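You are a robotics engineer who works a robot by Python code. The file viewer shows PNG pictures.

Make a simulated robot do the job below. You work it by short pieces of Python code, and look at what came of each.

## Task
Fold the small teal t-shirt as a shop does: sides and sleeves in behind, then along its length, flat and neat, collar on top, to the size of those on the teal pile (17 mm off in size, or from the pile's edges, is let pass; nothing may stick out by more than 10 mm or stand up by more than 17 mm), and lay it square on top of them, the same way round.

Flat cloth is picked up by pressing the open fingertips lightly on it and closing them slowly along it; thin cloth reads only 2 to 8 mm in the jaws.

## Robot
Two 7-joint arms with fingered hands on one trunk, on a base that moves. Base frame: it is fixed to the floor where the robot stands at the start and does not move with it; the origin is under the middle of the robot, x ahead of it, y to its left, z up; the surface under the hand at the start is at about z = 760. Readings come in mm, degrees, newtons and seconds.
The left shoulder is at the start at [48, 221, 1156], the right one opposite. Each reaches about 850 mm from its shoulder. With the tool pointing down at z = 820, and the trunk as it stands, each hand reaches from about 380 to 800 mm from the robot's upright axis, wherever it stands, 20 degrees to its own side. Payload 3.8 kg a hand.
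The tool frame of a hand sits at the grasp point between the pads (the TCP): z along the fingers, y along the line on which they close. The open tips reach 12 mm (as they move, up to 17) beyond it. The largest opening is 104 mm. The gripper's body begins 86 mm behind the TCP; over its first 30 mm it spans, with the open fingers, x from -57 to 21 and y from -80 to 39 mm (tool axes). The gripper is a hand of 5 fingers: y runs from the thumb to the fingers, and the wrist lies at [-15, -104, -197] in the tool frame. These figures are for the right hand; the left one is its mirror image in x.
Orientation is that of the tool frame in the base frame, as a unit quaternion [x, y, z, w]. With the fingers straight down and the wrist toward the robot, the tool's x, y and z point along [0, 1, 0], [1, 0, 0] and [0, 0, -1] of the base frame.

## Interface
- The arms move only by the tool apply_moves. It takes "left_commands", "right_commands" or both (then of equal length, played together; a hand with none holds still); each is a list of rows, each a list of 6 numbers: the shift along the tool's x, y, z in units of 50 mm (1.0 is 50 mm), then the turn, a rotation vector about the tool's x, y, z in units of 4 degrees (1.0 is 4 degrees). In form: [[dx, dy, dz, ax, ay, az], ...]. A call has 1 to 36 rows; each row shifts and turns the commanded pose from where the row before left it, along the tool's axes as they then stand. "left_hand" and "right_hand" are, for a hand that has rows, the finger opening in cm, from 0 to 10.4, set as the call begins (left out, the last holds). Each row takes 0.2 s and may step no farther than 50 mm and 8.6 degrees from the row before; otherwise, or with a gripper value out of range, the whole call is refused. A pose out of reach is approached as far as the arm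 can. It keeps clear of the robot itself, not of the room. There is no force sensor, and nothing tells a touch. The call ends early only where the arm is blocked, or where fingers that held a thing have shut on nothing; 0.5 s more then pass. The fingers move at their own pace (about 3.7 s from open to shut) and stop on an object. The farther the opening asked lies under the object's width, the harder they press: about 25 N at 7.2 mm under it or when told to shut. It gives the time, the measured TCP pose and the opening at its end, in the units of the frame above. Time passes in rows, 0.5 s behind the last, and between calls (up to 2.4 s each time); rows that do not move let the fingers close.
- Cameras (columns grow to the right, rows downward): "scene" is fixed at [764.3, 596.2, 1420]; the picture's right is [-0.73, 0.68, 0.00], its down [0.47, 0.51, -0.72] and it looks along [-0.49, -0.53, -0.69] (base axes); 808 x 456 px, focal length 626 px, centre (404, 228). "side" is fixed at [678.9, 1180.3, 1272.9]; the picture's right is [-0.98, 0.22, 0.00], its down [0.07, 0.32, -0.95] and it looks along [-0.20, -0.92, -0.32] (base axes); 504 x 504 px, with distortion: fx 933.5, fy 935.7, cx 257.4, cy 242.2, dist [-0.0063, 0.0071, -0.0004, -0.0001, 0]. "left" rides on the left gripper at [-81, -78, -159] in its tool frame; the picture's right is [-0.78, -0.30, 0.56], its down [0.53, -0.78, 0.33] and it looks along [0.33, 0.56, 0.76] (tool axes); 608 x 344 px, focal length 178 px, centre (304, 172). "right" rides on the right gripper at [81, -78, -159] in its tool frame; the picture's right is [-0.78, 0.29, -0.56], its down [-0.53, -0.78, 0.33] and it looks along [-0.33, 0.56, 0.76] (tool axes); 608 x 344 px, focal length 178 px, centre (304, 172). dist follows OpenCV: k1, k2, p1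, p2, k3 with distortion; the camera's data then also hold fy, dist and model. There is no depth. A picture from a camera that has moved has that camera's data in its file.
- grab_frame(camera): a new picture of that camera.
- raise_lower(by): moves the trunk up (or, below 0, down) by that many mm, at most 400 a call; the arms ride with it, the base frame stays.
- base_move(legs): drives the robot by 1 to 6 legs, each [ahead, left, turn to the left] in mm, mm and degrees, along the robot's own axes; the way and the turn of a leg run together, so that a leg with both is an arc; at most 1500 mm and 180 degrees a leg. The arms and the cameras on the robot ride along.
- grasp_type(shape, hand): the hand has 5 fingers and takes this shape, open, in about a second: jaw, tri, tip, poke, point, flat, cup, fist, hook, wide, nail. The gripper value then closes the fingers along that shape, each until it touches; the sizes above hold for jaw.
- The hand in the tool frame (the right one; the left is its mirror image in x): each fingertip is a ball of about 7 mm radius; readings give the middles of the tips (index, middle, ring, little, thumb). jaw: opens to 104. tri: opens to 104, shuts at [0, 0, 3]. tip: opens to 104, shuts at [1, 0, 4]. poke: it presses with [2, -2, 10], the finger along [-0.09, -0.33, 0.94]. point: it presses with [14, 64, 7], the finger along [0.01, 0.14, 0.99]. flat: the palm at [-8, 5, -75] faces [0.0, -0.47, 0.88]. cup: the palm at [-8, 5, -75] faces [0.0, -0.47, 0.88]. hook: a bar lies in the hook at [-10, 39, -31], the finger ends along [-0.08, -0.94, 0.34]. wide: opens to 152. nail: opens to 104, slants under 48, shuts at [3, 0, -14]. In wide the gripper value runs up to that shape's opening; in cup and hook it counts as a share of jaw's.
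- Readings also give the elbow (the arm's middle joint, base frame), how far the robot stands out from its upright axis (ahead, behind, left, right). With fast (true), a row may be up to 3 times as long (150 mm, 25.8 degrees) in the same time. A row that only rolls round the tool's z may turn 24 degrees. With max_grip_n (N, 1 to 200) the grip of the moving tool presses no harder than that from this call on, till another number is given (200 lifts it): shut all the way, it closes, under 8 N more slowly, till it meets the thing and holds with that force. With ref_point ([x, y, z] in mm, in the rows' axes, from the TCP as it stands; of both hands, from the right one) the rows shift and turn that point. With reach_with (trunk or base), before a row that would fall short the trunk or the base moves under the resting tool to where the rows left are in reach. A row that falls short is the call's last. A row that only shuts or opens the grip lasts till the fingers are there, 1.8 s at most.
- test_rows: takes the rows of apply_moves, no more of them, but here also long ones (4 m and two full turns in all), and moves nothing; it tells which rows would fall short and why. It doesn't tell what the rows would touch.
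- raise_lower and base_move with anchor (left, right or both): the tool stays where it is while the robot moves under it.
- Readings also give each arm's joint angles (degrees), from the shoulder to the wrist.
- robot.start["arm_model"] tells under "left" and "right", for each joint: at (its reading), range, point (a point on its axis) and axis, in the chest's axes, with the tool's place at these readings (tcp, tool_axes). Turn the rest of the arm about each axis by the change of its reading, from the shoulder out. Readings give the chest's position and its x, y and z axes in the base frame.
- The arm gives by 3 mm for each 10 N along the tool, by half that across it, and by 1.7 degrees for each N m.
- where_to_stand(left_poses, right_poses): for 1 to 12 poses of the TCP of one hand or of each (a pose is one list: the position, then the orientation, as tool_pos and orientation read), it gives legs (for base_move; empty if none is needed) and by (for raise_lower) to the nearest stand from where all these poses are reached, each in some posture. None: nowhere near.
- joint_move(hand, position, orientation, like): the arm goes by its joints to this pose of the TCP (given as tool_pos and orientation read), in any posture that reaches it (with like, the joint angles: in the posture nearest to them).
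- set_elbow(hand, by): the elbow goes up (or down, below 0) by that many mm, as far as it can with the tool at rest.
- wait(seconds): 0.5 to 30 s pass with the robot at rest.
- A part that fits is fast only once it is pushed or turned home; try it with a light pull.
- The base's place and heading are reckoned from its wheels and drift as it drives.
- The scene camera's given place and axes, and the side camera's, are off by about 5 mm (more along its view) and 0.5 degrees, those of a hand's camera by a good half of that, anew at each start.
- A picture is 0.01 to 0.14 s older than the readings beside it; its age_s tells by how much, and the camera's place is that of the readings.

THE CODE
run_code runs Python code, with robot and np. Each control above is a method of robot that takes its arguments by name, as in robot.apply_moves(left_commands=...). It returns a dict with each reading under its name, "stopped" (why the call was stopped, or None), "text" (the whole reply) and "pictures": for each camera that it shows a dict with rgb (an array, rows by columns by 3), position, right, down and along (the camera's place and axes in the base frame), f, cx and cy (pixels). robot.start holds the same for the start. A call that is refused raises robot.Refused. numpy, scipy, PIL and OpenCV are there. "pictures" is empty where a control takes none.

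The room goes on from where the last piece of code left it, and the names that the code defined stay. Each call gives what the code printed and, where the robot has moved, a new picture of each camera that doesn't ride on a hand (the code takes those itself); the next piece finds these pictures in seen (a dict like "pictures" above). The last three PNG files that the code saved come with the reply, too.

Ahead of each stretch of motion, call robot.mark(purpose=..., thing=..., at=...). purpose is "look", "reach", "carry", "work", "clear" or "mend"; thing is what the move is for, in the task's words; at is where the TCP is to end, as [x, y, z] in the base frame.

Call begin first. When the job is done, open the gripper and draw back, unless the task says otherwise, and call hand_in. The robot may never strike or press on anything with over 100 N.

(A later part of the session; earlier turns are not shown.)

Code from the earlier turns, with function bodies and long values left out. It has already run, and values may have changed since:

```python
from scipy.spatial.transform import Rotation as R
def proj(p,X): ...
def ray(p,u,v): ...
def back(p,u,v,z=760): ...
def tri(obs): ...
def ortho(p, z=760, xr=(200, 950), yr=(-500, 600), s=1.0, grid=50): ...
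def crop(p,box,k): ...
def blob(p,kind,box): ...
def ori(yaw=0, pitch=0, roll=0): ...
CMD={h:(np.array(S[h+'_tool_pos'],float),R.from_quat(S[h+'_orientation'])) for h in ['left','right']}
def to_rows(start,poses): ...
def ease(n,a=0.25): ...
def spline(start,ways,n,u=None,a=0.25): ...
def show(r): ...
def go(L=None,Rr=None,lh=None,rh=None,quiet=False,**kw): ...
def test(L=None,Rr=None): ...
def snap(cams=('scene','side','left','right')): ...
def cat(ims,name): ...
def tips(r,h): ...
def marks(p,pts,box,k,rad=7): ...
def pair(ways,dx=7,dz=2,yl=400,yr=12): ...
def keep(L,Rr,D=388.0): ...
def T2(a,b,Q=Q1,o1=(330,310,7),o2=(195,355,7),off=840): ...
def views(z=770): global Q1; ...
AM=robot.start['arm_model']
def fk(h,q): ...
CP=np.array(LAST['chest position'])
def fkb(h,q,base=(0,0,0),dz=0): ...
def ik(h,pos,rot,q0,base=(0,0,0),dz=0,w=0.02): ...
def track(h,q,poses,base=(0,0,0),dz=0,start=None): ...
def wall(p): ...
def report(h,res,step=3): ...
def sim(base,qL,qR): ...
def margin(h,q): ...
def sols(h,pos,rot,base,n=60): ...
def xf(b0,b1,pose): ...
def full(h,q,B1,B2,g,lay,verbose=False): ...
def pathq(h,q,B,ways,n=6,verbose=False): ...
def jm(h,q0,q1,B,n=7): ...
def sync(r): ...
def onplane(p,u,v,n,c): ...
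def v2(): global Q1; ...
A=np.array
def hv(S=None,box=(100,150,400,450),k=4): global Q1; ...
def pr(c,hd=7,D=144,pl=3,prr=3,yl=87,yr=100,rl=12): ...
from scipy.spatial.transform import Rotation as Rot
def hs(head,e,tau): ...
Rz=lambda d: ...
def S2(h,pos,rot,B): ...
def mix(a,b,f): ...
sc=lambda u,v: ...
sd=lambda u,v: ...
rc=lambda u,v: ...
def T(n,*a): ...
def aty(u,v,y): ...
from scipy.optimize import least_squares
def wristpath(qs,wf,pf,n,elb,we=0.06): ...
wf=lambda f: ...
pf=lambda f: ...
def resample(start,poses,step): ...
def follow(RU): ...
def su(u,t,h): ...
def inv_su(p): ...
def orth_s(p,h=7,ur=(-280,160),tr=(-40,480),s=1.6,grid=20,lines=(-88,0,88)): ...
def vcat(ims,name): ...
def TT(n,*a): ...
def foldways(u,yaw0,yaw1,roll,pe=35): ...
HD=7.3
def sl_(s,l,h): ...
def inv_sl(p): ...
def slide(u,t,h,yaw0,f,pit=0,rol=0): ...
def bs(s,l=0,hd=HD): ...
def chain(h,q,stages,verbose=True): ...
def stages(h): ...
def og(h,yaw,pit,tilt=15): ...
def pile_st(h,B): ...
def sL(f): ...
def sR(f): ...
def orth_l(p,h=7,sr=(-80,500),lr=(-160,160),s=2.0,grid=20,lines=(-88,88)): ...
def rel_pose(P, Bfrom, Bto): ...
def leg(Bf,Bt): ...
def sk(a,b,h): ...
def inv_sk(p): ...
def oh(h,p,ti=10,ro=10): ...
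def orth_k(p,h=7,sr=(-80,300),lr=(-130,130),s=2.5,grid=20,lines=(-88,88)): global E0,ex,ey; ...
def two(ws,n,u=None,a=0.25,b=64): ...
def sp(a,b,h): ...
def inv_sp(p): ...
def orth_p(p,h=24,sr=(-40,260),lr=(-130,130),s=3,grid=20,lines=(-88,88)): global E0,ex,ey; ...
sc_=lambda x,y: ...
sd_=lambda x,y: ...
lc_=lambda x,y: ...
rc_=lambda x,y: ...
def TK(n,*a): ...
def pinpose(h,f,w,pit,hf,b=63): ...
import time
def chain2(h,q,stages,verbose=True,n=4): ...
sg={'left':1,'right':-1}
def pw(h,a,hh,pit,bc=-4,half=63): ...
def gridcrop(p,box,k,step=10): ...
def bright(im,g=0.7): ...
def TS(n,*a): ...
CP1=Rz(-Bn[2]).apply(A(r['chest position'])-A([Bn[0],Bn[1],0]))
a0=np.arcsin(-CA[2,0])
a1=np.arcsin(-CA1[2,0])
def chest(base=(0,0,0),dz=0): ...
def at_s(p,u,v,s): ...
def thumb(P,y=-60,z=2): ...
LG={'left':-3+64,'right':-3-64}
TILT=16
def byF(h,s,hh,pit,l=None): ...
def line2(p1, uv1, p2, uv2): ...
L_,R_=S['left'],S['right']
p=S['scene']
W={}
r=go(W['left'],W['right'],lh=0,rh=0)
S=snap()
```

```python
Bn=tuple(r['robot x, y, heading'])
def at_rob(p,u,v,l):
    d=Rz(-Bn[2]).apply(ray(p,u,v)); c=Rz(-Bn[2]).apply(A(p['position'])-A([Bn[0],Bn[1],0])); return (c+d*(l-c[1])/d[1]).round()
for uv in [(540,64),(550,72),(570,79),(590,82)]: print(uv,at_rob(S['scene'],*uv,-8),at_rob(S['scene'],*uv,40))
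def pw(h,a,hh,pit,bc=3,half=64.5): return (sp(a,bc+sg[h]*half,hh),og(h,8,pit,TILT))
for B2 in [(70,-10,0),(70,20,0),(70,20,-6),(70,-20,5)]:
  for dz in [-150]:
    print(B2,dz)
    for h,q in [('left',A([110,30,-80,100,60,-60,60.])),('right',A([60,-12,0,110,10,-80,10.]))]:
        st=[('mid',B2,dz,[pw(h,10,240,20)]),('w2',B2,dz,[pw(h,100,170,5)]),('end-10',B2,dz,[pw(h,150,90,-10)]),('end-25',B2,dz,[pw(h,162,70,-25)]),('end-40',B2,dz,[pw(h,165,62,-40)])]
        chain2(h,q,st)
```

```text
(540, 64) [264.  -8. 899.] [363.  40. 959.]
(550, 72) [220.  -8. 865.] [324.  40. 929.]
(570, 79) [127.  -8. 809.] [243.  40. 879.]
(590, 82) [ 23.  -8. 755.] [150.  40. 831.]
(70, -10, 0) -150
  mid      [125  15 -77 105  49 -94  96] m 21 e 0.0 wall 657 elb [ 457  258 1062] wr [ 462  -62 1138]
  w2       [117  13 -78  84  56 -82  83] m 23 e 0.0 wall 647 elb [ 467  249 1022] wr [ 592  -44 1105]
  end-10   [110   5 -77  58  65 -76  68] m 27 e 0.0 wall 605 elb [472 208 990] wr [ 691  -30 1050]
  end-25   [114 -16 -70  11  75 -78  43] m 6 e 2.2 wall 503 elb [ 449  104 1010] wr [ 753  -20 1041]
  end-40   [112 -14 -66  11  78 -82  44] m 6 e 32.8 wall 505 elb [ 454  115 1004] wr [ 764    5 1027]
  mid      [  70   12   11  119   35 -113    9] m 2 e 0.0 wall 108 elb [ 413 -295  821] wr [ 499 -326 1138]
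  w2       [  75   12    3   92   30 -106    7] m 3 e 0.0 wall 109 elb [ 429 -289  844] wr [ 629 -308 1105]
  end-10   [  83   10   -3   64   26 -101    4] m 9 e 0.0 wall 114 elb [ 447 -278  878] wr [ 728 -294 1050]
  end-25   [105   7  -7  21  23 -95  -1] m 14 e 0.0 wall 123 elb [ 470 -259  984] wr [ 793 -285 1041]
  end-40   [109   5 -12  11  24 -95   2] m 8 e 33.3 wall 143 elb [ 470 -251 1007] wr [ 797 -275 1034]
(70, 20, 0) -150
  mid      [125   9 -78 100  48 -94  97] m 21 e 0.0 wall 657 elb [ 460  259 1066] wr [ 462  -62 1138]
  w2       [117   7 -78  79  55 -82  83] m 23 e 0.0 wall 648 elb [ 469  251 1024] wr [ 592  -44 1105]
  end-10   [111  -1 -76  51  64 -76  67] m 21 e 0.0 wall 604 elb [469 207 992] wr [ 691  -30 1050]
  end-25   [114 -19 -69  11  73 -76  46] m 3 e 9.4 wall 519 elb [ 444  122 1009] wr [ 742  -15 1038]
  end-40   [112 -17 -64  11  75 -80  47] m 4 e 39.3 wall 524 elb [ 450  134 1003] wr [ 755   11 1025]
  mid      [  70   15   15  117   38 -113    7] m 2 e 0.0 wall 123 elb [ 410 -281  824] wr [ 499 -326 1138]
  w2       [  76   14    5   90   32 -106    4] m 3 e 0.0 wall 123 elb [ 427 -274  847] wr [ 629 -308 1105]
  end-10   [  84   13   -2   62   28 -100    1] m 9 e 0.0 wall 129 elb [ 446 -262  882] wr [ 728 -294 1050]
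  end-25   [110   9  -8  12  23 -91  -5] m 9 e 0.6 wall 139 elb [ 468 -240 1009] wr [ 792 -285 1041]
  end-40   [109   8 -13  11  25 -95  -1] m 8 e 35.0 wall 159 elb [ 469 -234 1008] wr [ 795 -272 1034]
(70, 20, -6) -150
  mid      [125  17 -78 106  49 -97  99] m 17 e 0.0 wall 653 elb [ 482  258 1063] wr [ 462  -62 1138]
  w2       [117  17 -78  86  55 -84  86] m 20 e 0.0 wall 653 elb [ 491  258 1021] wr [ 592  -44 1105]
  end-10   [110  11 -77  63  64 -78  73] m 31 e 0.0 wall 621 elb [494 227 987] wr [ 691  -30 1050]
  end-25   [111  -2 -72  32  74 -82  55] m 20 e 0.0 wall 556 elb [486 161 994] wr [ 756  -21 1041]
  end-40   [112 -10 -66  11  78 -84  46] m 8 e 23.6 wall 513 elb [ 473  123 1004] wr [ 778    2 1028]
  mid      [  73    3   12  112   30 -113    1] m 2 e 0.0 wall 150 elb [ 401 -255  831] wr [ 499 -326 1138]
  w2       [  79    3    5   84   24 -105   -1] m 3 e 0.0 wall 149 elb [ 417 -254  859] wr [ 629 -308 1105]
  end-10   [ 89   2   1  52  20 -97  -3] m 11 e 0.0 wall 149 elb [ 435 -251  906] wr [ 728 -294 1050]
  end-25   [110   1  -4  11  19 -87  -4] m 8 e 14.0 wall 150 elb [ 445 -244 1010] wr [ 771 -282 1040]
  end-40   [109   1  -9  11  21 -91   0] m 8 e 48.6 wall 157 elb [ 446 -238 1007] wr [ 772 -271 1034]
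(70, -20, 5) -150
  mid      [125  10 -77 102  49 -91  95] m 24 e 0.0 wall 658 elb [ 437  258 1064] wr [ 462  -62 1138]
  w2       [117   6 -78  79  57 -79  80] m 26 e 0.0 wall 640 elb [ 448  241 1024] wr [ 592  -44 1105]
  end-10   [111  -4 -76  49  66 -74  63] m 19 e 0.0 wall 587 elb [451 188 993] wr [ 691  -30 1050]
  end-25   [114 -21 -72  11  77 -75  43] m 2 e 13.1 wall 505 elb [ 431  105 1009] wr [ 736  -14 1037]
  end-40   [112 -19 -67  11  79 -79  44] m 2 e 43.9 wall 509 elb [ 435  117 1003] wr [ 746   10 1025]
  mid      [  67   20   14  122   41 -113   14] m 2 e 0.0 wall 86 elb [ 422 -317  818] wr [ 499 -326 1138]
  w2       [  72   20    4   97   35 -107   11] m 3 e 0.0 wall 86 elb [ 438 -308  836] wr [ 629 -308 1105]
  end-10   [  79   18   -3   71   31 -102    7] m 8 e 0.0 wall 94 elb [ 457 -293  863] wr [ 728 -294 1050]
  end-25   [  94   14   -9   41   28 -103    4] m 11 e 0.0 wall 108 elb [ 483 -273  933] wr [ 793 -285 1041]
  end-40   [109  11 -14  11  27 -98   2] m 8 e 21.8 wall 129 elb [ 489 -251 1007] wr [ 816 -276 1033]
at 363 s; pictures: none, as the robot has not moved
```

```python
HALF=(LG['left']-LG['right']+1)/2; print(HALF)
for B2 in [(105,10,-3),(105,30,-5)]:
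    print(B2)
    for h in ['left','right']:
        l=LG[h]-(h=='right')
        car=pw(h,-25,240,40)
        up=[(sl_(-14,l,40),og(h,HD,78,TILT)),(sl_(10,l,110),og(h,HD,55,TILT)),(sl_(25,l,190),og(h,HD,40,TILT))]
        q,_=chain2(h,A(r[h+'_joint angles']),[('up',Bn,-150,up),('carry',Bn,-150,[rel_pose(car,Bn,B2)])])
        st=[('arr',B2,-150,[car]),('touch',B2,-150,[pw(h,0,200,30)]),('w2',B2,-150,[pw(h,75,150,10)]),('end-10',B2,-150,[pw(h,130,98,-12)]),('end-30',B2,-150,[pw(h,162,63,-30)]),('rel',B2,-150,[pw(h,172,67,-15)])]
        chain2(h,q,st)
        if h=='right':
            print(' lower elbow'); chain2(h,ik(h,*car,A([65,5,0,120,30,-95,10.]),B2,-150)[0],st)
```

```text
64.5
(105, 10, -3)
  up       [ 81  46 -52 127  18 -68  70] m 13 e 0.0 wall 929 elb [-51 496 891] wr [ 103  237 1024]
  carry    [ 119    9  -79  122   24 -113  101] m 2 e 0.0 wall 777 elb [  60  333 1033] wr [  -6   13 1074]
  arr      [ 119    9  -79  122   24 -113  101] m 2 e 0.0 wall 622 elb [ 514  230 1033] wr [ 390  -72 1074]
  touch    [ 113   12  -77  119   28 -107  101] m 3 e 0.0 wall 625 elb [ 517  245 1006] wr [ 431  -67 1067]
  w2       [106  15 -72 102  41 -94  91] m 10 e 0.0 wall 643 elb [516 262 973] wr [ 553  -49 1073]
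  end-10   [103  10 -66  75  56 -88  76] m 22 e 0.0 wall 628 elb [517 236 957] wr [ 678  -32 1060]
  end-30   [105  -3 -62  39  67 -88  58] m 20 e 0.0 wall 563 elb [513 171 972] wr [ 775  -18 1035]
  rel      [102   6 -66  60  57 -83  67] m 22 e 0.0 wall 573 elb [516 214 954] wr [ 730  -24 1032]
  up       [  43  -16    0  126 -162   71  170] m 2 e 44.7 wall 194 elb [-40 -64 737] wr [161 -83 996]
  carry    [  60   -8   27  140 -147  110  170] m 2 e 0.0 wall 339 elb [  35 -107  776] wr [  79 -240 1074]
  arr      [  60   -8   27  140 -147  110  170] m 2 e 0.0 wall 206 elb [ 408 -198  776] wr [ 427 -336 1074]
  touch    [  59   -7   23  133 -152  112  170] m 2 e 0.0 wall 204 elb [ 404 -200  772] wr [ 468 -330 1067]
  w2       [  67   -5   17  108 -162  113  170] m 2 e 6.3 wall 191 elb [ 433 -210  803] wr [ 590 -320 1070]
  end-10   [  79    2   11   74 -162  112  170] m 2 e 24.3 wall 155 elb [ 465 -242  858] wr [ 720 -315 1054]
  end-30   [ 113    4   -2    4 -162   93  170] m 2 e 16.8 wall 143 elb [ 490 -250 1025] wr [ 817 -290 1032]
  rel      [ 113    4    1    4 -162   86  170] m 2 e 30.2 wall 142 elb [ 489 -253 1027] wr [ 816 -296 1036]
 lower elbow
  arr      [  53    6   23  140   44 -101    1] m 4 e 0.0 wall 141 elb [ 379 -267  756] wr [ 427 -336 1074]
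  touch    [  53    8   18  133   40 -104    3] m 5 e 0.0 wall 135 elb [ 377 -273  756] wr [ 468 -330 1067]
  w2       [  64   10    7  109   33 -107    6] m 8 e 0.0 wall 121 elb [ 416 -282  795] wr [ 590 -313 1074]
  end-10   [  78   10   -2   76   28 -109    6] m 5 e 0.0 wall 119 elb [ 458 -276  855] wr [ 715 -296 1060]
  end-30   [ 101    6   -8   28   24 -102    1] m 5 e 0.0 wall 124 elb [ 492 -254  963] wr [ 812 -282 1035]
  rel      [  85    8   -5   57   26 -101    2] m 11 e 0.0 wall 130 elb [ 473 -267  885] wr [ 767 -288 1032]
(105, 30, -5)
  up       [ 81  46 -52 127  18 -68  70] m 13 e 0.0 wall 929 elb [-51 496 891] wr [ 103  237 1024]
  carry    [ 122    8  -81  120   27 -113  104] m 2 e 0.0 wall 771 elb [  58  327 1050] wr [  -1    4 1074]
  arr      [ 122    8  -81  120   27 -113  104] m 2 e 0.0 wall 622 elb [ 518  230 1050] wr [ 390  -72 1074]
  touch    [ 117   11  -80  117   31 -107  104] m 3 e 0.0 wall 625 elb [ 523  246 1022] wr [ 431  -67 1067]
  w2       [109  15 -75 100  43 -93  94] m 10 e 0.0 wall 644 elb [525 267 987] wr [ 553  -49 1073]
  end-10   [105  11 -69  75  58 -87  78] m 23 e 0.0 wall 635 elb [525 245 967] wr [ 678  -32 1060]
  end-30   [106  -2 -65  39  69 -87  60] m 20 e 0.0 wall 572 elb [519 180 976] wr [ 775  -18 1035]
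  rel      [104   6 -69  60  60 -82  70] m 23 e 0.0 wall 582 elb [524 222 961] wr [ 730  -24 1032]
  up       [  43  -16    0  126 -162   71  170] m 2 e 44.7 wall 194 elb [-40 -64 737] wr [161 -83 996]
  carry    [  60   -6   27  137 -143  109  170] m 2 e 0.0 wall 329 elb [  37 -117  776] wr [  93 -246 1074]
  arr      [  60   -6   27  137 -143  109  170] m 2 e 0.0 wall 206 elb [ 401 -199  776] wr [ 427 -336 1074]
  touch    [  59   -5   23  130 -149  111  170] m 2 e 0.0 wall 205 elb [ 398 -200  773] wr [ 468 -330 1067]
  w2       [  68   -5   17  106 -162  112  170] m 2 e 1.5 wall 198 elb [ 429 -204  808] wr [ 590 -315 1073]
  end-10   [  81    2    9   70 -162  110  170] m 2 e 19.2 wall 163 elb [ 460 -235  866] wr [ 719 -311 1055]
  end-30   [ 113    3   -2    4 -162   91  170] m 2 e 12.8 wall 153 elb [ 481 -239 1026] wr [ 807 -288 1033]
  rel      [ 113    4   -1    4 -159   85  169] m 2 e 23.9 wall 153 elb [ 481 -243 1027] wr [ 806 -295 1036]
 lower elbow
  arr      [  54    7   23  137   46 -101    0] m 7 e 0.0 wall 150 elb [ 372 -258  759] wr [ 427 -336 1074]
  touch    [  54    8   18  130   42 -103    1] m 8 e 0.0 wall 144 elb [ 371 -265  760] wr [ 468 -330 1067]
  w2       [  65   11    6  106   34 -106    4] m 9 e 0.0 wall 129 elb [ 410 -274  800] wr [ 590 -313 1074]
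  end-10   [  80   10   -3   72   29 -108    4] m 6 e 0.0 wall 128 elb [ 452 -267  864] wr [ 715 -296 1060]
  end-30   [109   4 -10  11  24 -95  -4] m 7 e 1.9 wall 133 elb [ 484 -237 1007] wr [ 809 -282 1035]
  rel      [ 87   8  -6  52  27 -99   0] m 14 e 0.0 wall 140 elb [ 468 -257  898] wr [ 767 -288 1032]
at 363 s; pictures: none, as the robot has not moved
```

```python
def ik3(h,P,q0,B,dz,j3):
    lo,hi=np.array(AM[h]['range']).T
    def f(x):
        q=np.insert(x,2,j3); p,M,_=fkb(h,q,B,dz); return np.r_[p-P[0],np.degrees((Rot.from_matrix(M)*P[1].inv()).as_rotvec())*3]
    s=least_squares(f,np.clip(np.delete(q0,2),np.delete(lo,2)-20,np.delete(hi,2)+20),method='lm',max_nfev=120)
    q=np.insert(s.x,2,j3); return q,np.linalg.norm(s.fun),fkb(h,q,B,dz)[2]
WP=[(-25,235,25),(5,195,18),(75,150,5),(130,98,-10),(162,63,-22)]
t0=time.time()
for dz in [-150,-75]:
  for B2 in [(85,20,-5),(85,60,-8),(85,60,0),(100,90,-10)]:
    out=[]
    for w in WP:
        best=None;q=A([70,10,0,110,30,-95,10.])
        for j3 in [15,5,-5,-15,-25,-35]:
            q1,e,pts=ik3('right',pw('right',*w),q,B2,dz,j3)
            if e>1: continue
            q=q1; el=pts[3]; sc=min(wall(el)-75,el[2]-830,(margin('right',q)-5)*3)
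            if best is None or sc>best[0]: best=(int(sc),j3,int(wall(el)),int(el[2]),int(q[5]),int(q[3]))
        out.append(best)
    ql,wl=chain2('left',A([120,10,-78,110,45,-95,95.]),[('a',B2,dz,[pw('left',*w) for w in WP])],False,2)
    print(dz,B2,out,'L',np.round(ql).astype(int),np.round(wl[:2],1))
print(time.time()-t0)
```

```text
-150 (85, 20, -5) [(-31, 15, 123, 798, -112, 126), (-28, 5, 65, 801, -101, 119), (0, -5, 81, 830, -101, 97), (22, -15, 97, 880, -99, 68), (52, -25, 133, 965, -92, 28)] L [107   3 -70  47  68 -82  62] [9.1 0. ]
-150 (85, 60, -8) [(-25, 15, 128, 804, -108, 120), (-20, 5, 87, 809, -99, 114), (10, -5, 106, 840, -100, 91), (36, -15, 126, 896, -97, 60), None] L [107   1 -70  43  67 -82  64] [7.8 0. ]
-150 (85, 60, 0) [(-66, -25, 8, 1090, -28, 125), (-16, 15, 62, 813, -96, 119), (-3, 5, 110, 826, -104, 98), (28, -15, 103, 880, -99, 71), (47, -35, 132, 949, -94, 38)] L [115 -21 -85  15  86 -73  52] [2.  6.5]
-150 (100, 90, -10) [(-22, 15, 122, 807, -105, 119), (-14, 5, 91, 815, -97, 112), (13, -5, 117, 843, -100, 91), (44, -25, 119, 907, -94, 60), None] L [107   1 -70  47  66 -83  69] [5.2 0. ]
-75 (85, 20, -5) [(1, 15, 145, 831, -97, 125), (14, 5, 91, 844, -89, 116), (41, 5, 151, 874, -96, 92), (57, -5, 139, 942, -90, 57), None] L [ 97  -8 -75  22  71 -69  50] [14.6  0.1]
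-75 (85, 60, -8) [(10, 15, 154, 840, -95, 119), (24, 5, 115, 854, -88, 111), (52, -5, 127, 894, -89, 86), (72, -15, 147, 970, -85, 48), None] L [ 98 -14 -73  11  70 -67  49] [9.  1.7]
-75 (85, 60, 0) [(-71, -25, 3, 1181, -13, 124), (17, 15, 92, 856, -85, 116), (48, 5, 128, 878, -92, 94), (53, -5, 147, 935, -92, 62), None] L [ 99 -21 -89  13  84 -60  51] [ 2.  22.6]
-75 (100, 90, -10) [(15, 15, 151, 845, -92, 117), (31, 5, 122, 861, -86, 109), (61, -5, 140, 897, -89, 85), (71, -25, 146, 978, -83, 48), None] L [ 97  -9 -75  24  68 -70  58] [12.4  0. ]
10.27525281906128
at 363 s; pictures: none, as the robot has not moved
```

```python
LH={'left':LG['left'],'right':LG['right']-1}
def lp(h,s,hh,pit,dl=0): return (sl_(s,LH[h]+dl,hh),og(h,HD,pit,TILT))
for name,ws in [('A',[(-14,40,78),(10,110,55),(25,150,35)]),('B',[(-20,30,70),(-10,80,42),(10,130,30)])]:
    print(name)
    q=A(r['right_joint angles']); path=spline(CMD['right'],[lp('right',*w) for w in ws],12)
    for P in path:
        q,e,pts=ik3('right',P,q,Bn,-150,-44); print(np.round(q).astype(int),int(pts[3][2]),int(wall(pts[3])),end=' | ')
    print()
    W={h:spline(CMD[h],[lp(h,*w) for w in ws]+[lp(h,60,200,10),lp(h,150,120,-15)],30) for h in LH}
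    t=test(W['left'],W['right'])
print([k for k in t if k!='text'])
```

```text
A
[  25   28  -44   98 -132  -54  146] 718 192 | [  25   30  -44  104 -123  -49  140] 722 181 | [  26   33  -44  111 -109  -43  129] 729 168 | [ 28  35 -44 117 -91 -40 116] 737 157 | [ 31  37 -44 122 -73 -40 102] 746 149 | [ 35  38 -44 126 -55 -42  89] 755 143 | [ 41  39 -44 129 -38 -47  80] 767 140 | [ 47  40 -44 130 -24 -52  73] 781 138 | [ 55  40 -44 130  -9 -60  68] 800 138 | [ 62  39 -44 129   4 -66  65] 820 141 | [ 67  39 -44 127  12 -70  63] 835 144 | [ 69  38 -44 126  15 -72  62] 841 145 | 
every row is in reach
left fingertips at the last pose, as now bent (base frame): [[443.0, 208.0, 872.0], [440.0, 218.0, 871.0], [430.0, 235.0, 870.0], [431.0, 253.0, 879.0], [427.0, 208.0, 880.0]]
right fingertips at the last pose, as now bent (base frame): [[455.0, 90.0, 874.0], [455.0, 71.0, 869.0], [452.0, 55.0, 871.0], [457.0, 38.0, 878.0], [438.0, 81.0, 878.0]]
B
[  25   28  -44   98 -131  -53  145] 718 191 | [  24   30  -44  105 -121  -47  138] 723 179 | [  24   34  -44  113 -104  -42  125] 731 164 | [ 26  36 -44 120 -81 -40 108] 739 152 | [ 30  38 -44 126 -60 -42  93] 748 143 | [ 34  40 -44 130 -41 -47  81] 758 138 | [ 41  41 -44 132 -24 -54  73] 771 135 | [ 49  41 -44 133  -9 -62  68] 787 134 | [ 55  41 -44 132   1 -67  66] 802 135 | [ 62  40 -44 130  10 -71  64] 820 138 | [ 67  39 -44 128  16 -74  63] 833 142 | [ 68  39 -44 127  18 -75  63] 838 143 | 
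every row is in reach
left fingertips at the last pose, as now bent (base frame): [[442.0, 207.0, 873.0], [440.0, 218.0, 871.0], [430.0, 235.0, 871.0], [431.0, 252.0, 879.0], [427.0, 208.0, 880.0]]
right fingertips at the last pose, as now bent (base frame): [[455.0, 90.0, 875.0], [455.0, 71.0, 870.0], [452.0, 55.0, 871.0], [457.0, 38.0, 879.0], [438.0, 81.0, 879.0]]
['stopped', 'every row is in reach', 'left fingertips at the last pose, as now bent (base frame)', 'right fingertips at the last pose, as now bent (base frame)', 'pictures']
at 363 s; pictures: scene, side
```

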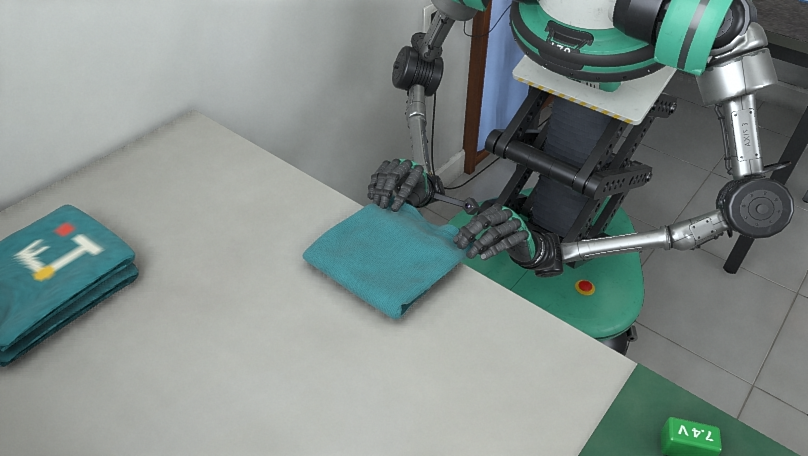

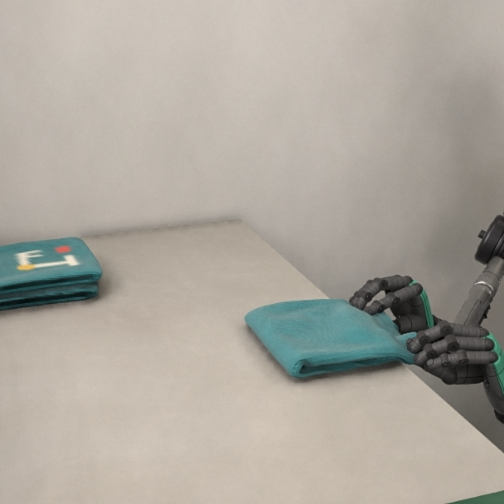

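```python
W={h:spline(CMD[h],[lp(h,*w) for w in [(-18,36,78),(4,95,56),(22,135,38)]],16) for h in LH}
t=test(W['left'],W['right'])
if 'every row is in reach' in t['text']:
    robot.mark(purpose='carry',thing='small teal t-shirt',at=[float(x) for x in W['left'][-1][0]])
    r=go(W['left'],W['right'])
    if r['stopped']: sync(r)
    S=hv(box=(234,140,504,420),k=4)
    print(r['left_fingertips'],r['right_fingertips'])
```

```text
every row is in reach
left fingertips at the last pose, as now bent (base frame): [[317.0, 192.0, 898.0], [316.0, 203.0, 895.0], [310.0, 220.0, 890.0], [303.0, 237.0, 897.0], [301.0, 192.0, 890.0]]
right fingertips at the last pose, as now bent (base frame): [[329.0, 73.0, 896.0], [334.0, 55.0, 891.0], [332.0, 40.0, 888.0], [330.0, 21.0, 895.0], [316.0, 66.0, 884.0]]
left [305.4 192.5 893.7] err [-0.7 -0.8 -0.3] rot [-0.   0.1 -0.2] w 0.0 j [71.2, 47.2, -50.4, 129.0, 12.0, -65.5, 70.6] elb [-67.1, 495.0, 861.0]
right [322.4  65.2 893.8] err [-0.1 -0.1 -0.2] rot [ 0.2 -0.  -0.2] w 0.0 j [52.5, 25.0, -31.5, 128.0, 3.9, -71.1, 47.6] elb [17.1, -250.9, 766.0]
t 366.6 stopped None chest [-226.2, 50.2, 995.7] base [-301.2, 41.4, 7.6]
[[-8.8, 9.3, 5.7], [10.5, 7.9, 5.0], [28.0, 0.2, -0.1], [41.4, 1.9, -11.5], [-4.6, -7.4, 3.2]] [[6.8, 4.0, 5.0], [-13.5, 5.5, 4.3], [-27.0, 0.0, 1.3], [-43.3, 1.8, -11.7], [-0.2, -12.3, 4.4]]
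at 368 s; pictures: scene, side, hands2.png, side2.png
```

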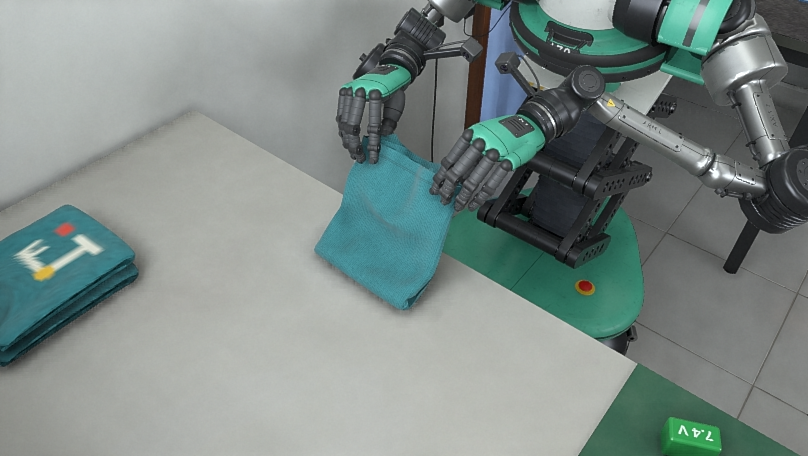

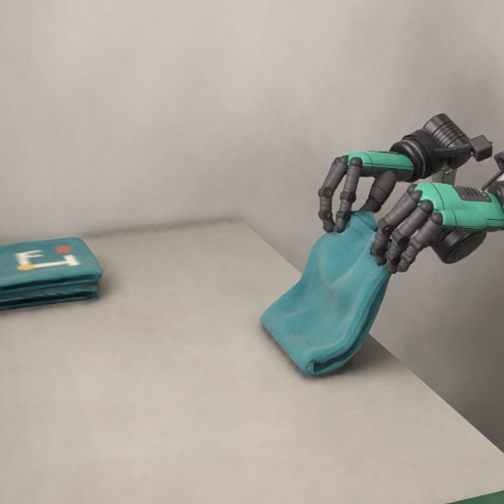

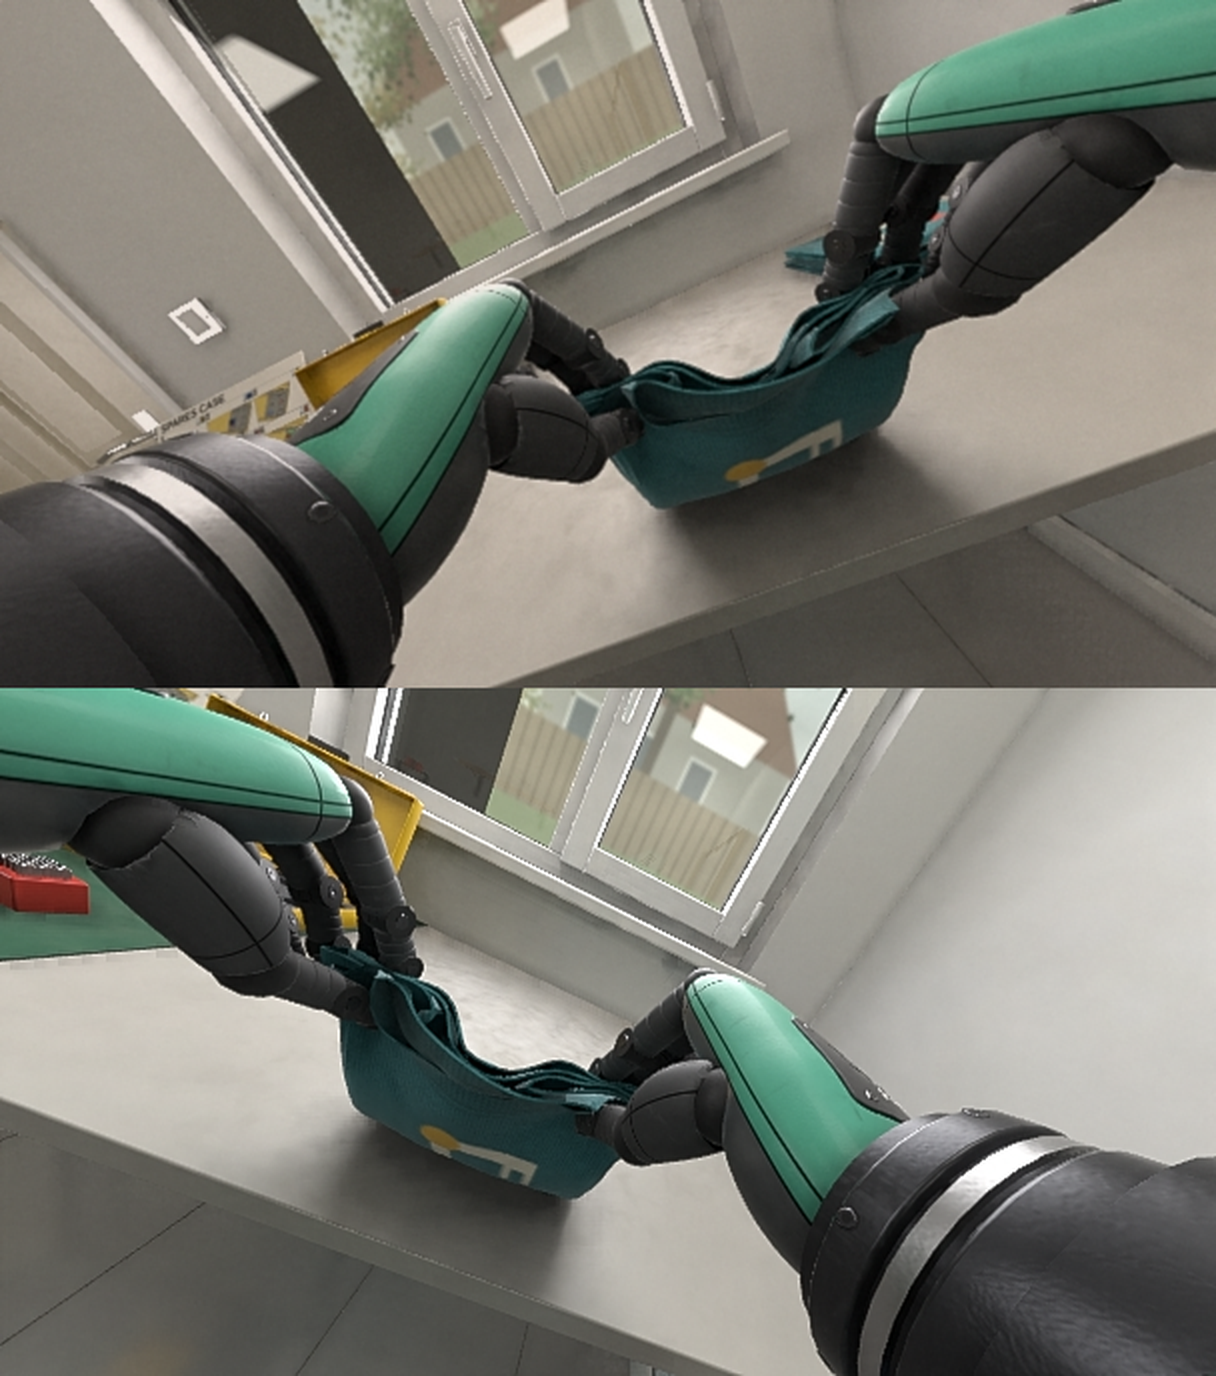

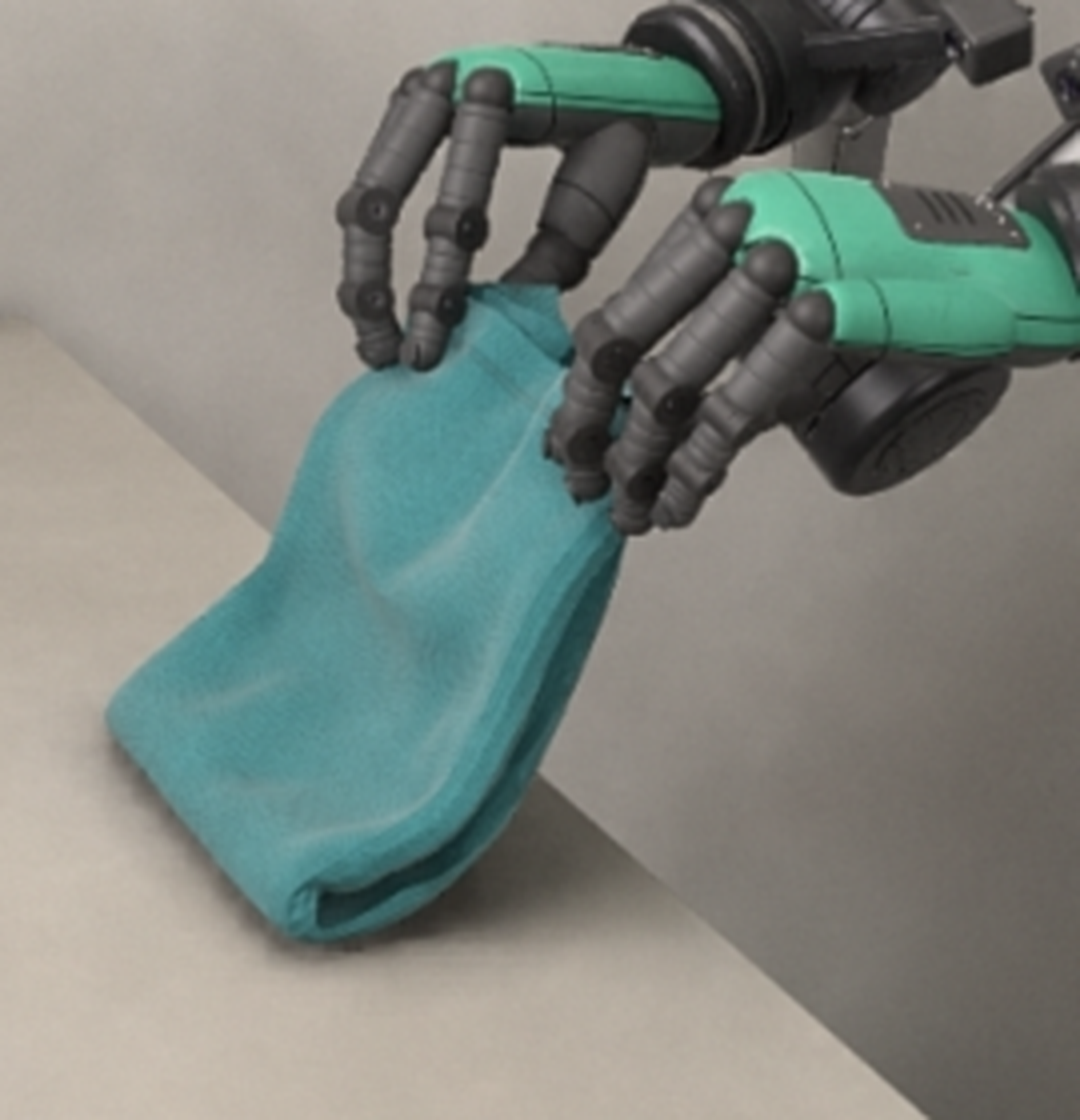

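```python
robot.mark(purpose='carry',thing='small teal t-shirt',at=[305.,192.,974.])
r=robot.raise_lower(by=80); sync(r); show(r); print(r['text'])
S=hv(box=(234,90,504,400),k=4)
Bn=tuple(r['robot x, y, heading'])
bright(gridcrop(S['scene'],(450,0,720,300),4,20)).save('/tmp/c.png')
```

```text
left [305.9 193.6 971.6] err [0. 0. 0.] rot [0. 0. 0.] w 0.0 j [44.2, 26.1, -29.6, 121.0, 6.4, -63.1, 45.1] elb [-107.8, 404.9, 865.0]
right [323.2  65.4 971.9] err [0. 0. 0.] rot [0. 0. 0.] w 0.0 j [38.5, 10.8, -22.9, 120.0, 0.8, -65.0, 32.0] elb [-42.0, -192.1, 832.0]
t 370.0 stopped None chest [-263.4, 45.3, 1088.7] base [-301.3, 41.4, 7.6]
t: 370.0
left_tool_pos: [305.9, 193.6, 971.6]
left_orientation: [0.653, 0.673, 0.157, 0.31]
left_gripper_width: 0.0
left_shape: jaw
left_fingertips: [[-8.3, 7.9, 5.4], [10.5, 7.9, 5.0], [28.0, 0.2, -0.1], [41.4, 1.9, -11.5], [-2.7, -7.6, 3.0]]
left_joint angles: [44.2, 26.1, -29.6, 121.0, 6.4, -63.1, 45.1]
left_elbow: [-107.8, 404.9, 865.0]
right_tool_pos: [323.2, 65.4, 971.9]
right_orientation: [0.586, 0.732, 0.328, 0.114]
right_gripper_width: 0.0
right_shape: jaw
right_fingertips: [[6.8, 4.0, 5.0], [-13.5, 5.5, 4.3], [-27.0, 0.0, 1.3], [-43.3, 1.8, -11.7], [-0.2, -12.3, 4.4]]
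right_joint angles: [38.5, 10.8, -22.9, 120.0, 0.8, -65.0, 32.0]
right_elbow: [-42.0, -192.1, 832.0]
trunk travel left (down, up): [-165.0, 291.0]
robot x, y, heading: [-301.3, 41.4, 7.6]
stands out: [640.0, 380.0, 410.0, 340.0]
chest position: [-263.4, 45.3, 1088.7]
chest axes: [[0.9671, 0.1266, -0.2205], [-0.1299, 0.9915, -0.0001], [0.2187, 0.0287, 0.9754]]
at 372 s; pictures: scene, side, hands2.png, side2.png, c.png
```

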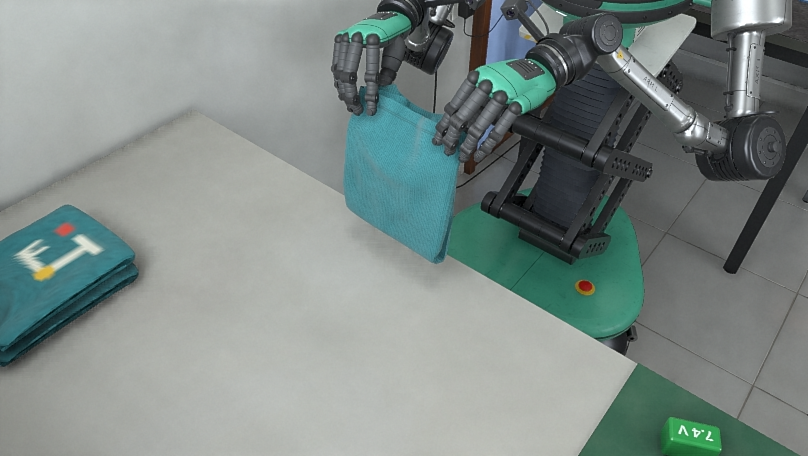

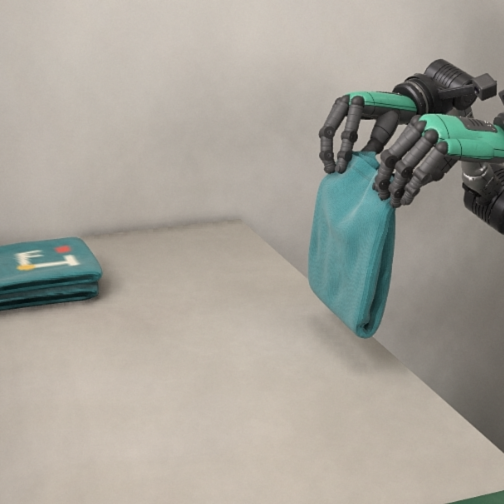

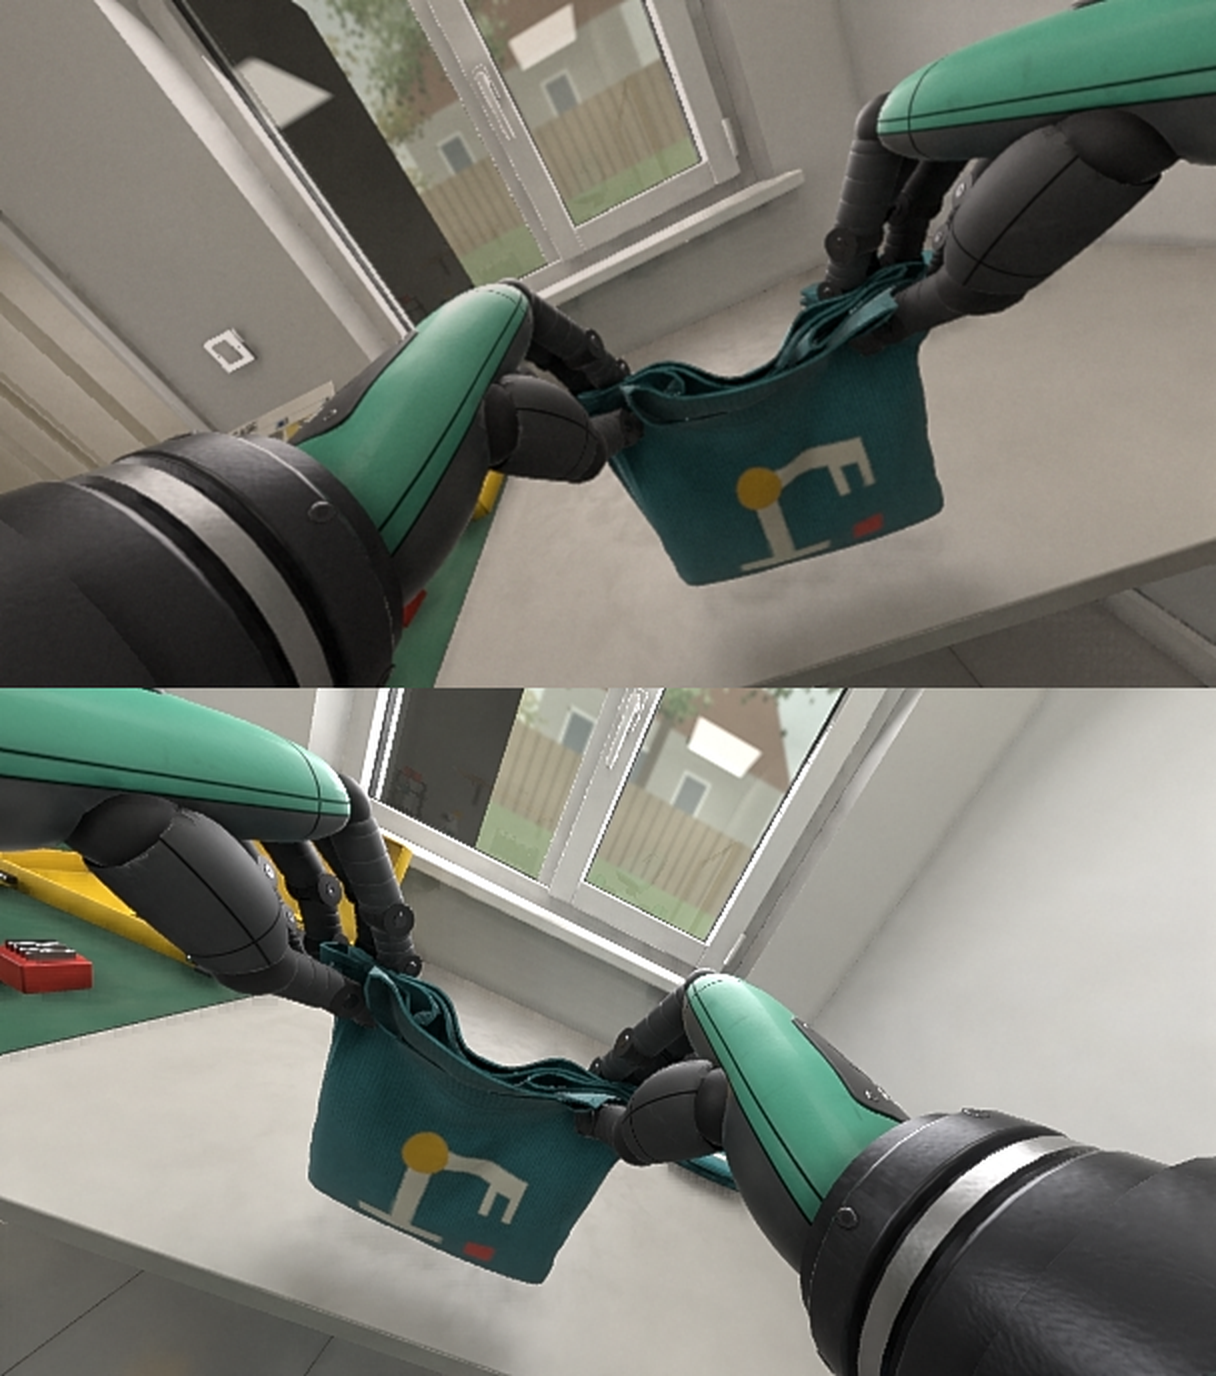

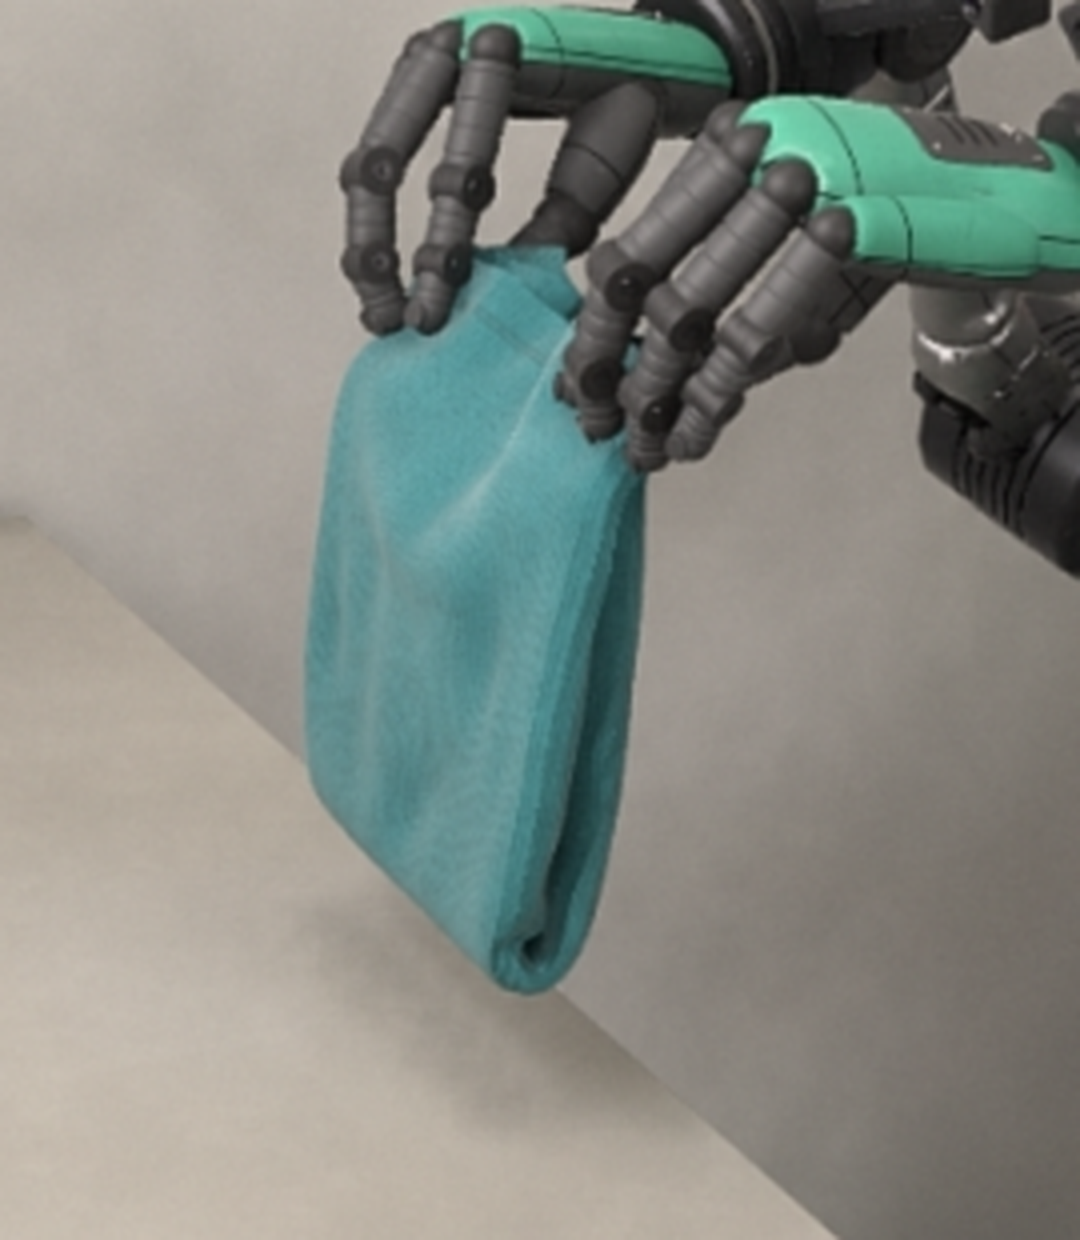

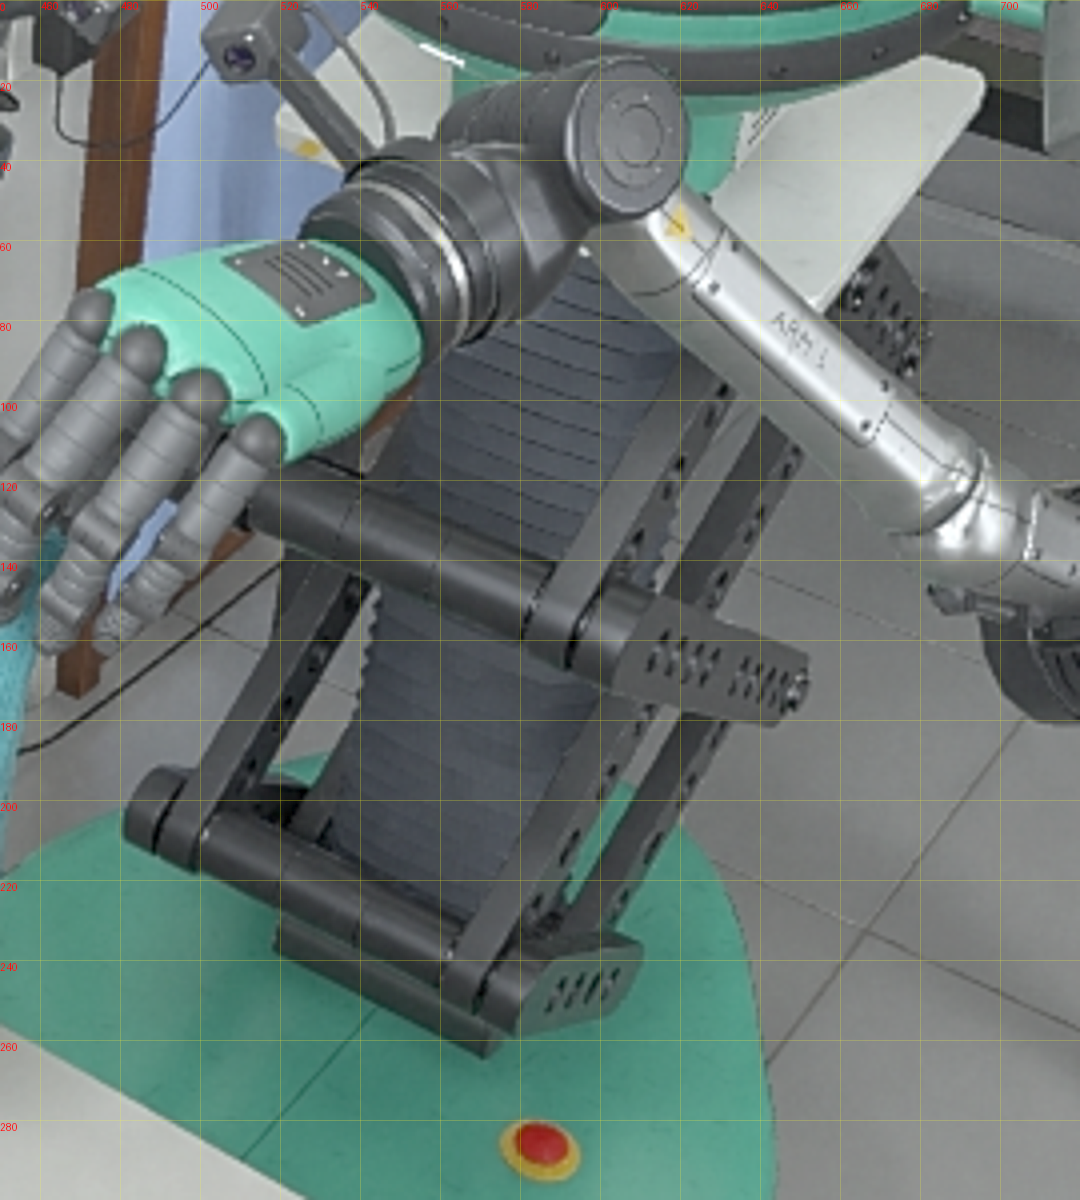

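```python
p=S['scene']
print('bar seam',at_rob(p,559,140,-9),'end',at_rob(p,603,172,125),at_rob(p,603,172,140),'platform',at_rob(p,519,33,-146),at_rob(p,696,19,128))
CP2=Rz(-Bn[2]).apply(A(r['chest position'])-A([Bn[0],Bn[1],0])); a2=np.arcsin(-A(r['chest axes'])[0,2])
def chest(base=(0,0,0),dz=0):
    xs=[-150,-70,0]; Rb=R.from_euler('z',base[2],degrees=True).as_matrix()
    c=A([np.interp(dz,xs,[CP1[i],CP2[i],CP[i]]) for i in range(3)]); an=np.interp(dz,xs,[a1,a2,a0])
    return Rb@c+[base[0],base[1],0],Rb@R.from_euler('y',an).as_matrix()
for h in LH: print(fkb(h,A(r[h+'_joint angles']),Bn,-70)[0].round(1),inv_sl(r[h+'_tool_pos']))
L_,R_=S['left'],S['right']
TS('fold L',(L_,345,293),(R_,156,249)); TS('fold R',(L_,471,255),(R_,270,298))
TS('fold L fixed',(S['scene'],439,263),(S['side'],366,338)); TS('fold R fixed',(S['scene'],346,205),(S['side'],312,286))
TS('yellow',(L_,379,244),(R_,212.5,232.5)); TS('red',(L_,434,263),(R_,239.5,282))
WP=[(-25,235,25),(5,195,18),(75,150,5),(130,98,-8),(160,66,-15)]
for B2 in [(85,20,-5),(90,40,-5),(90,40,-8),(100,30,-4)]:
    out=[]
    for w in WP:
        best=None;q=A([70,10,0,110,30,-95,10.])
        for j3 in [15,5,-5,-15,-25,-35]:
            q1,e,pts=ik3('right',pw('right',*w),q,B2,-70,j3)
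            if e>1: continue
            q=q1; el=pts[3]; sc=min(wall(el)-75,el[2]-830,(margin('right',q)-5)*3)
            if best is None or sc>best[0]: best=(int(sc),j3,int(wall(el)),int(el[2]),int(q[5]),int(q[3]))
        out.append(best)
    ql,wl=chain2('left',A([120,10,-78,110,45,-95,95.]),[('a',B2,-70,[pw('left',*w) for w in WP])],False,2)
    print(B2,out,'L',np.round(ql).astype(int),np.round(wl[:2],1))
```

```text
bar seam [117.  -9. 663.] end [210. 125. 705.] [259. 140. 743.] platform [  92. -146.  844.] [-72. 128. 895.]
[305.3 194.9 972.1] [21.9, 61.3, 212.6]
[322.7  66.5 971.7] [22.7, -68.0, 212.9]
fold L [38.5, 78.2, 51.7] [[-0.5, -1.6], [-1.2, 1.5]]
fold R [25.8, -91.9, 55.2] [[-1.8, -2.6], [-1.1, 2.5]]
fold L fixed [48.7, 70.1, 39.8] [[0.9, -1.1], [-1.3, 0.8]]
fold R fixed [43.7, -107.9, 40.3] [[0.6, -0.8], [-0.9, 0.6]]
yellow [12.6, 8.8, 139.8] [[-1.0, -2.3], [-1.4, 2.1]]
red [17.8, -43.1, 75.3] [[-1.4, -2.3], [-1.2, 2.2]]
(85, 20, -5) [(6, 15, 149, 836, -96, 125), (19, 5, 94, 849, -88, 116), (44, 5, 152, 880, -95, 92), (63, -5, 138, 940, -88, 60), (42, -35, 139, 1034, -73, 21)] L [ 94   2 -81  43  66 -66  63] [17.6  0. ]
(90, 40, -5) [(11, 15, 122, 841, -91, 125), (11, 15, 171, 841, -97, 116), (45, 5, 153, 880, -94, 92), (62, -5, 145, 939, -89, 60), (52, -35, 144, 1027, -74, 24)] L [ 94  -2 -80  40  65 -66  64] [16.8  0. ]
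(90, 40, -8) [(11, 15, 168, 841, -97, 122), (21, 5, 117, 851, -89, 113), (45, -5, 120, 892, -89, 88), (67, -5, 151, 951, -87, 55), None] L [ 94   6 -81  48  65 -67  68] [15.  0.]
(100, 30, -4) [(10, 15, 97, 840, -89, 128), (5, 15, 160, 835, -98, 120), (42, 5, 143, 872, -95, 96), (56, -5, 135, 925, -91, 67), (75, -5, 151, 980, -84, 39)] L [ 94   1 -81  46  65 -67  66] [15.9  0. ]
at 372 s; pictures: none, as the robot has not moved
```

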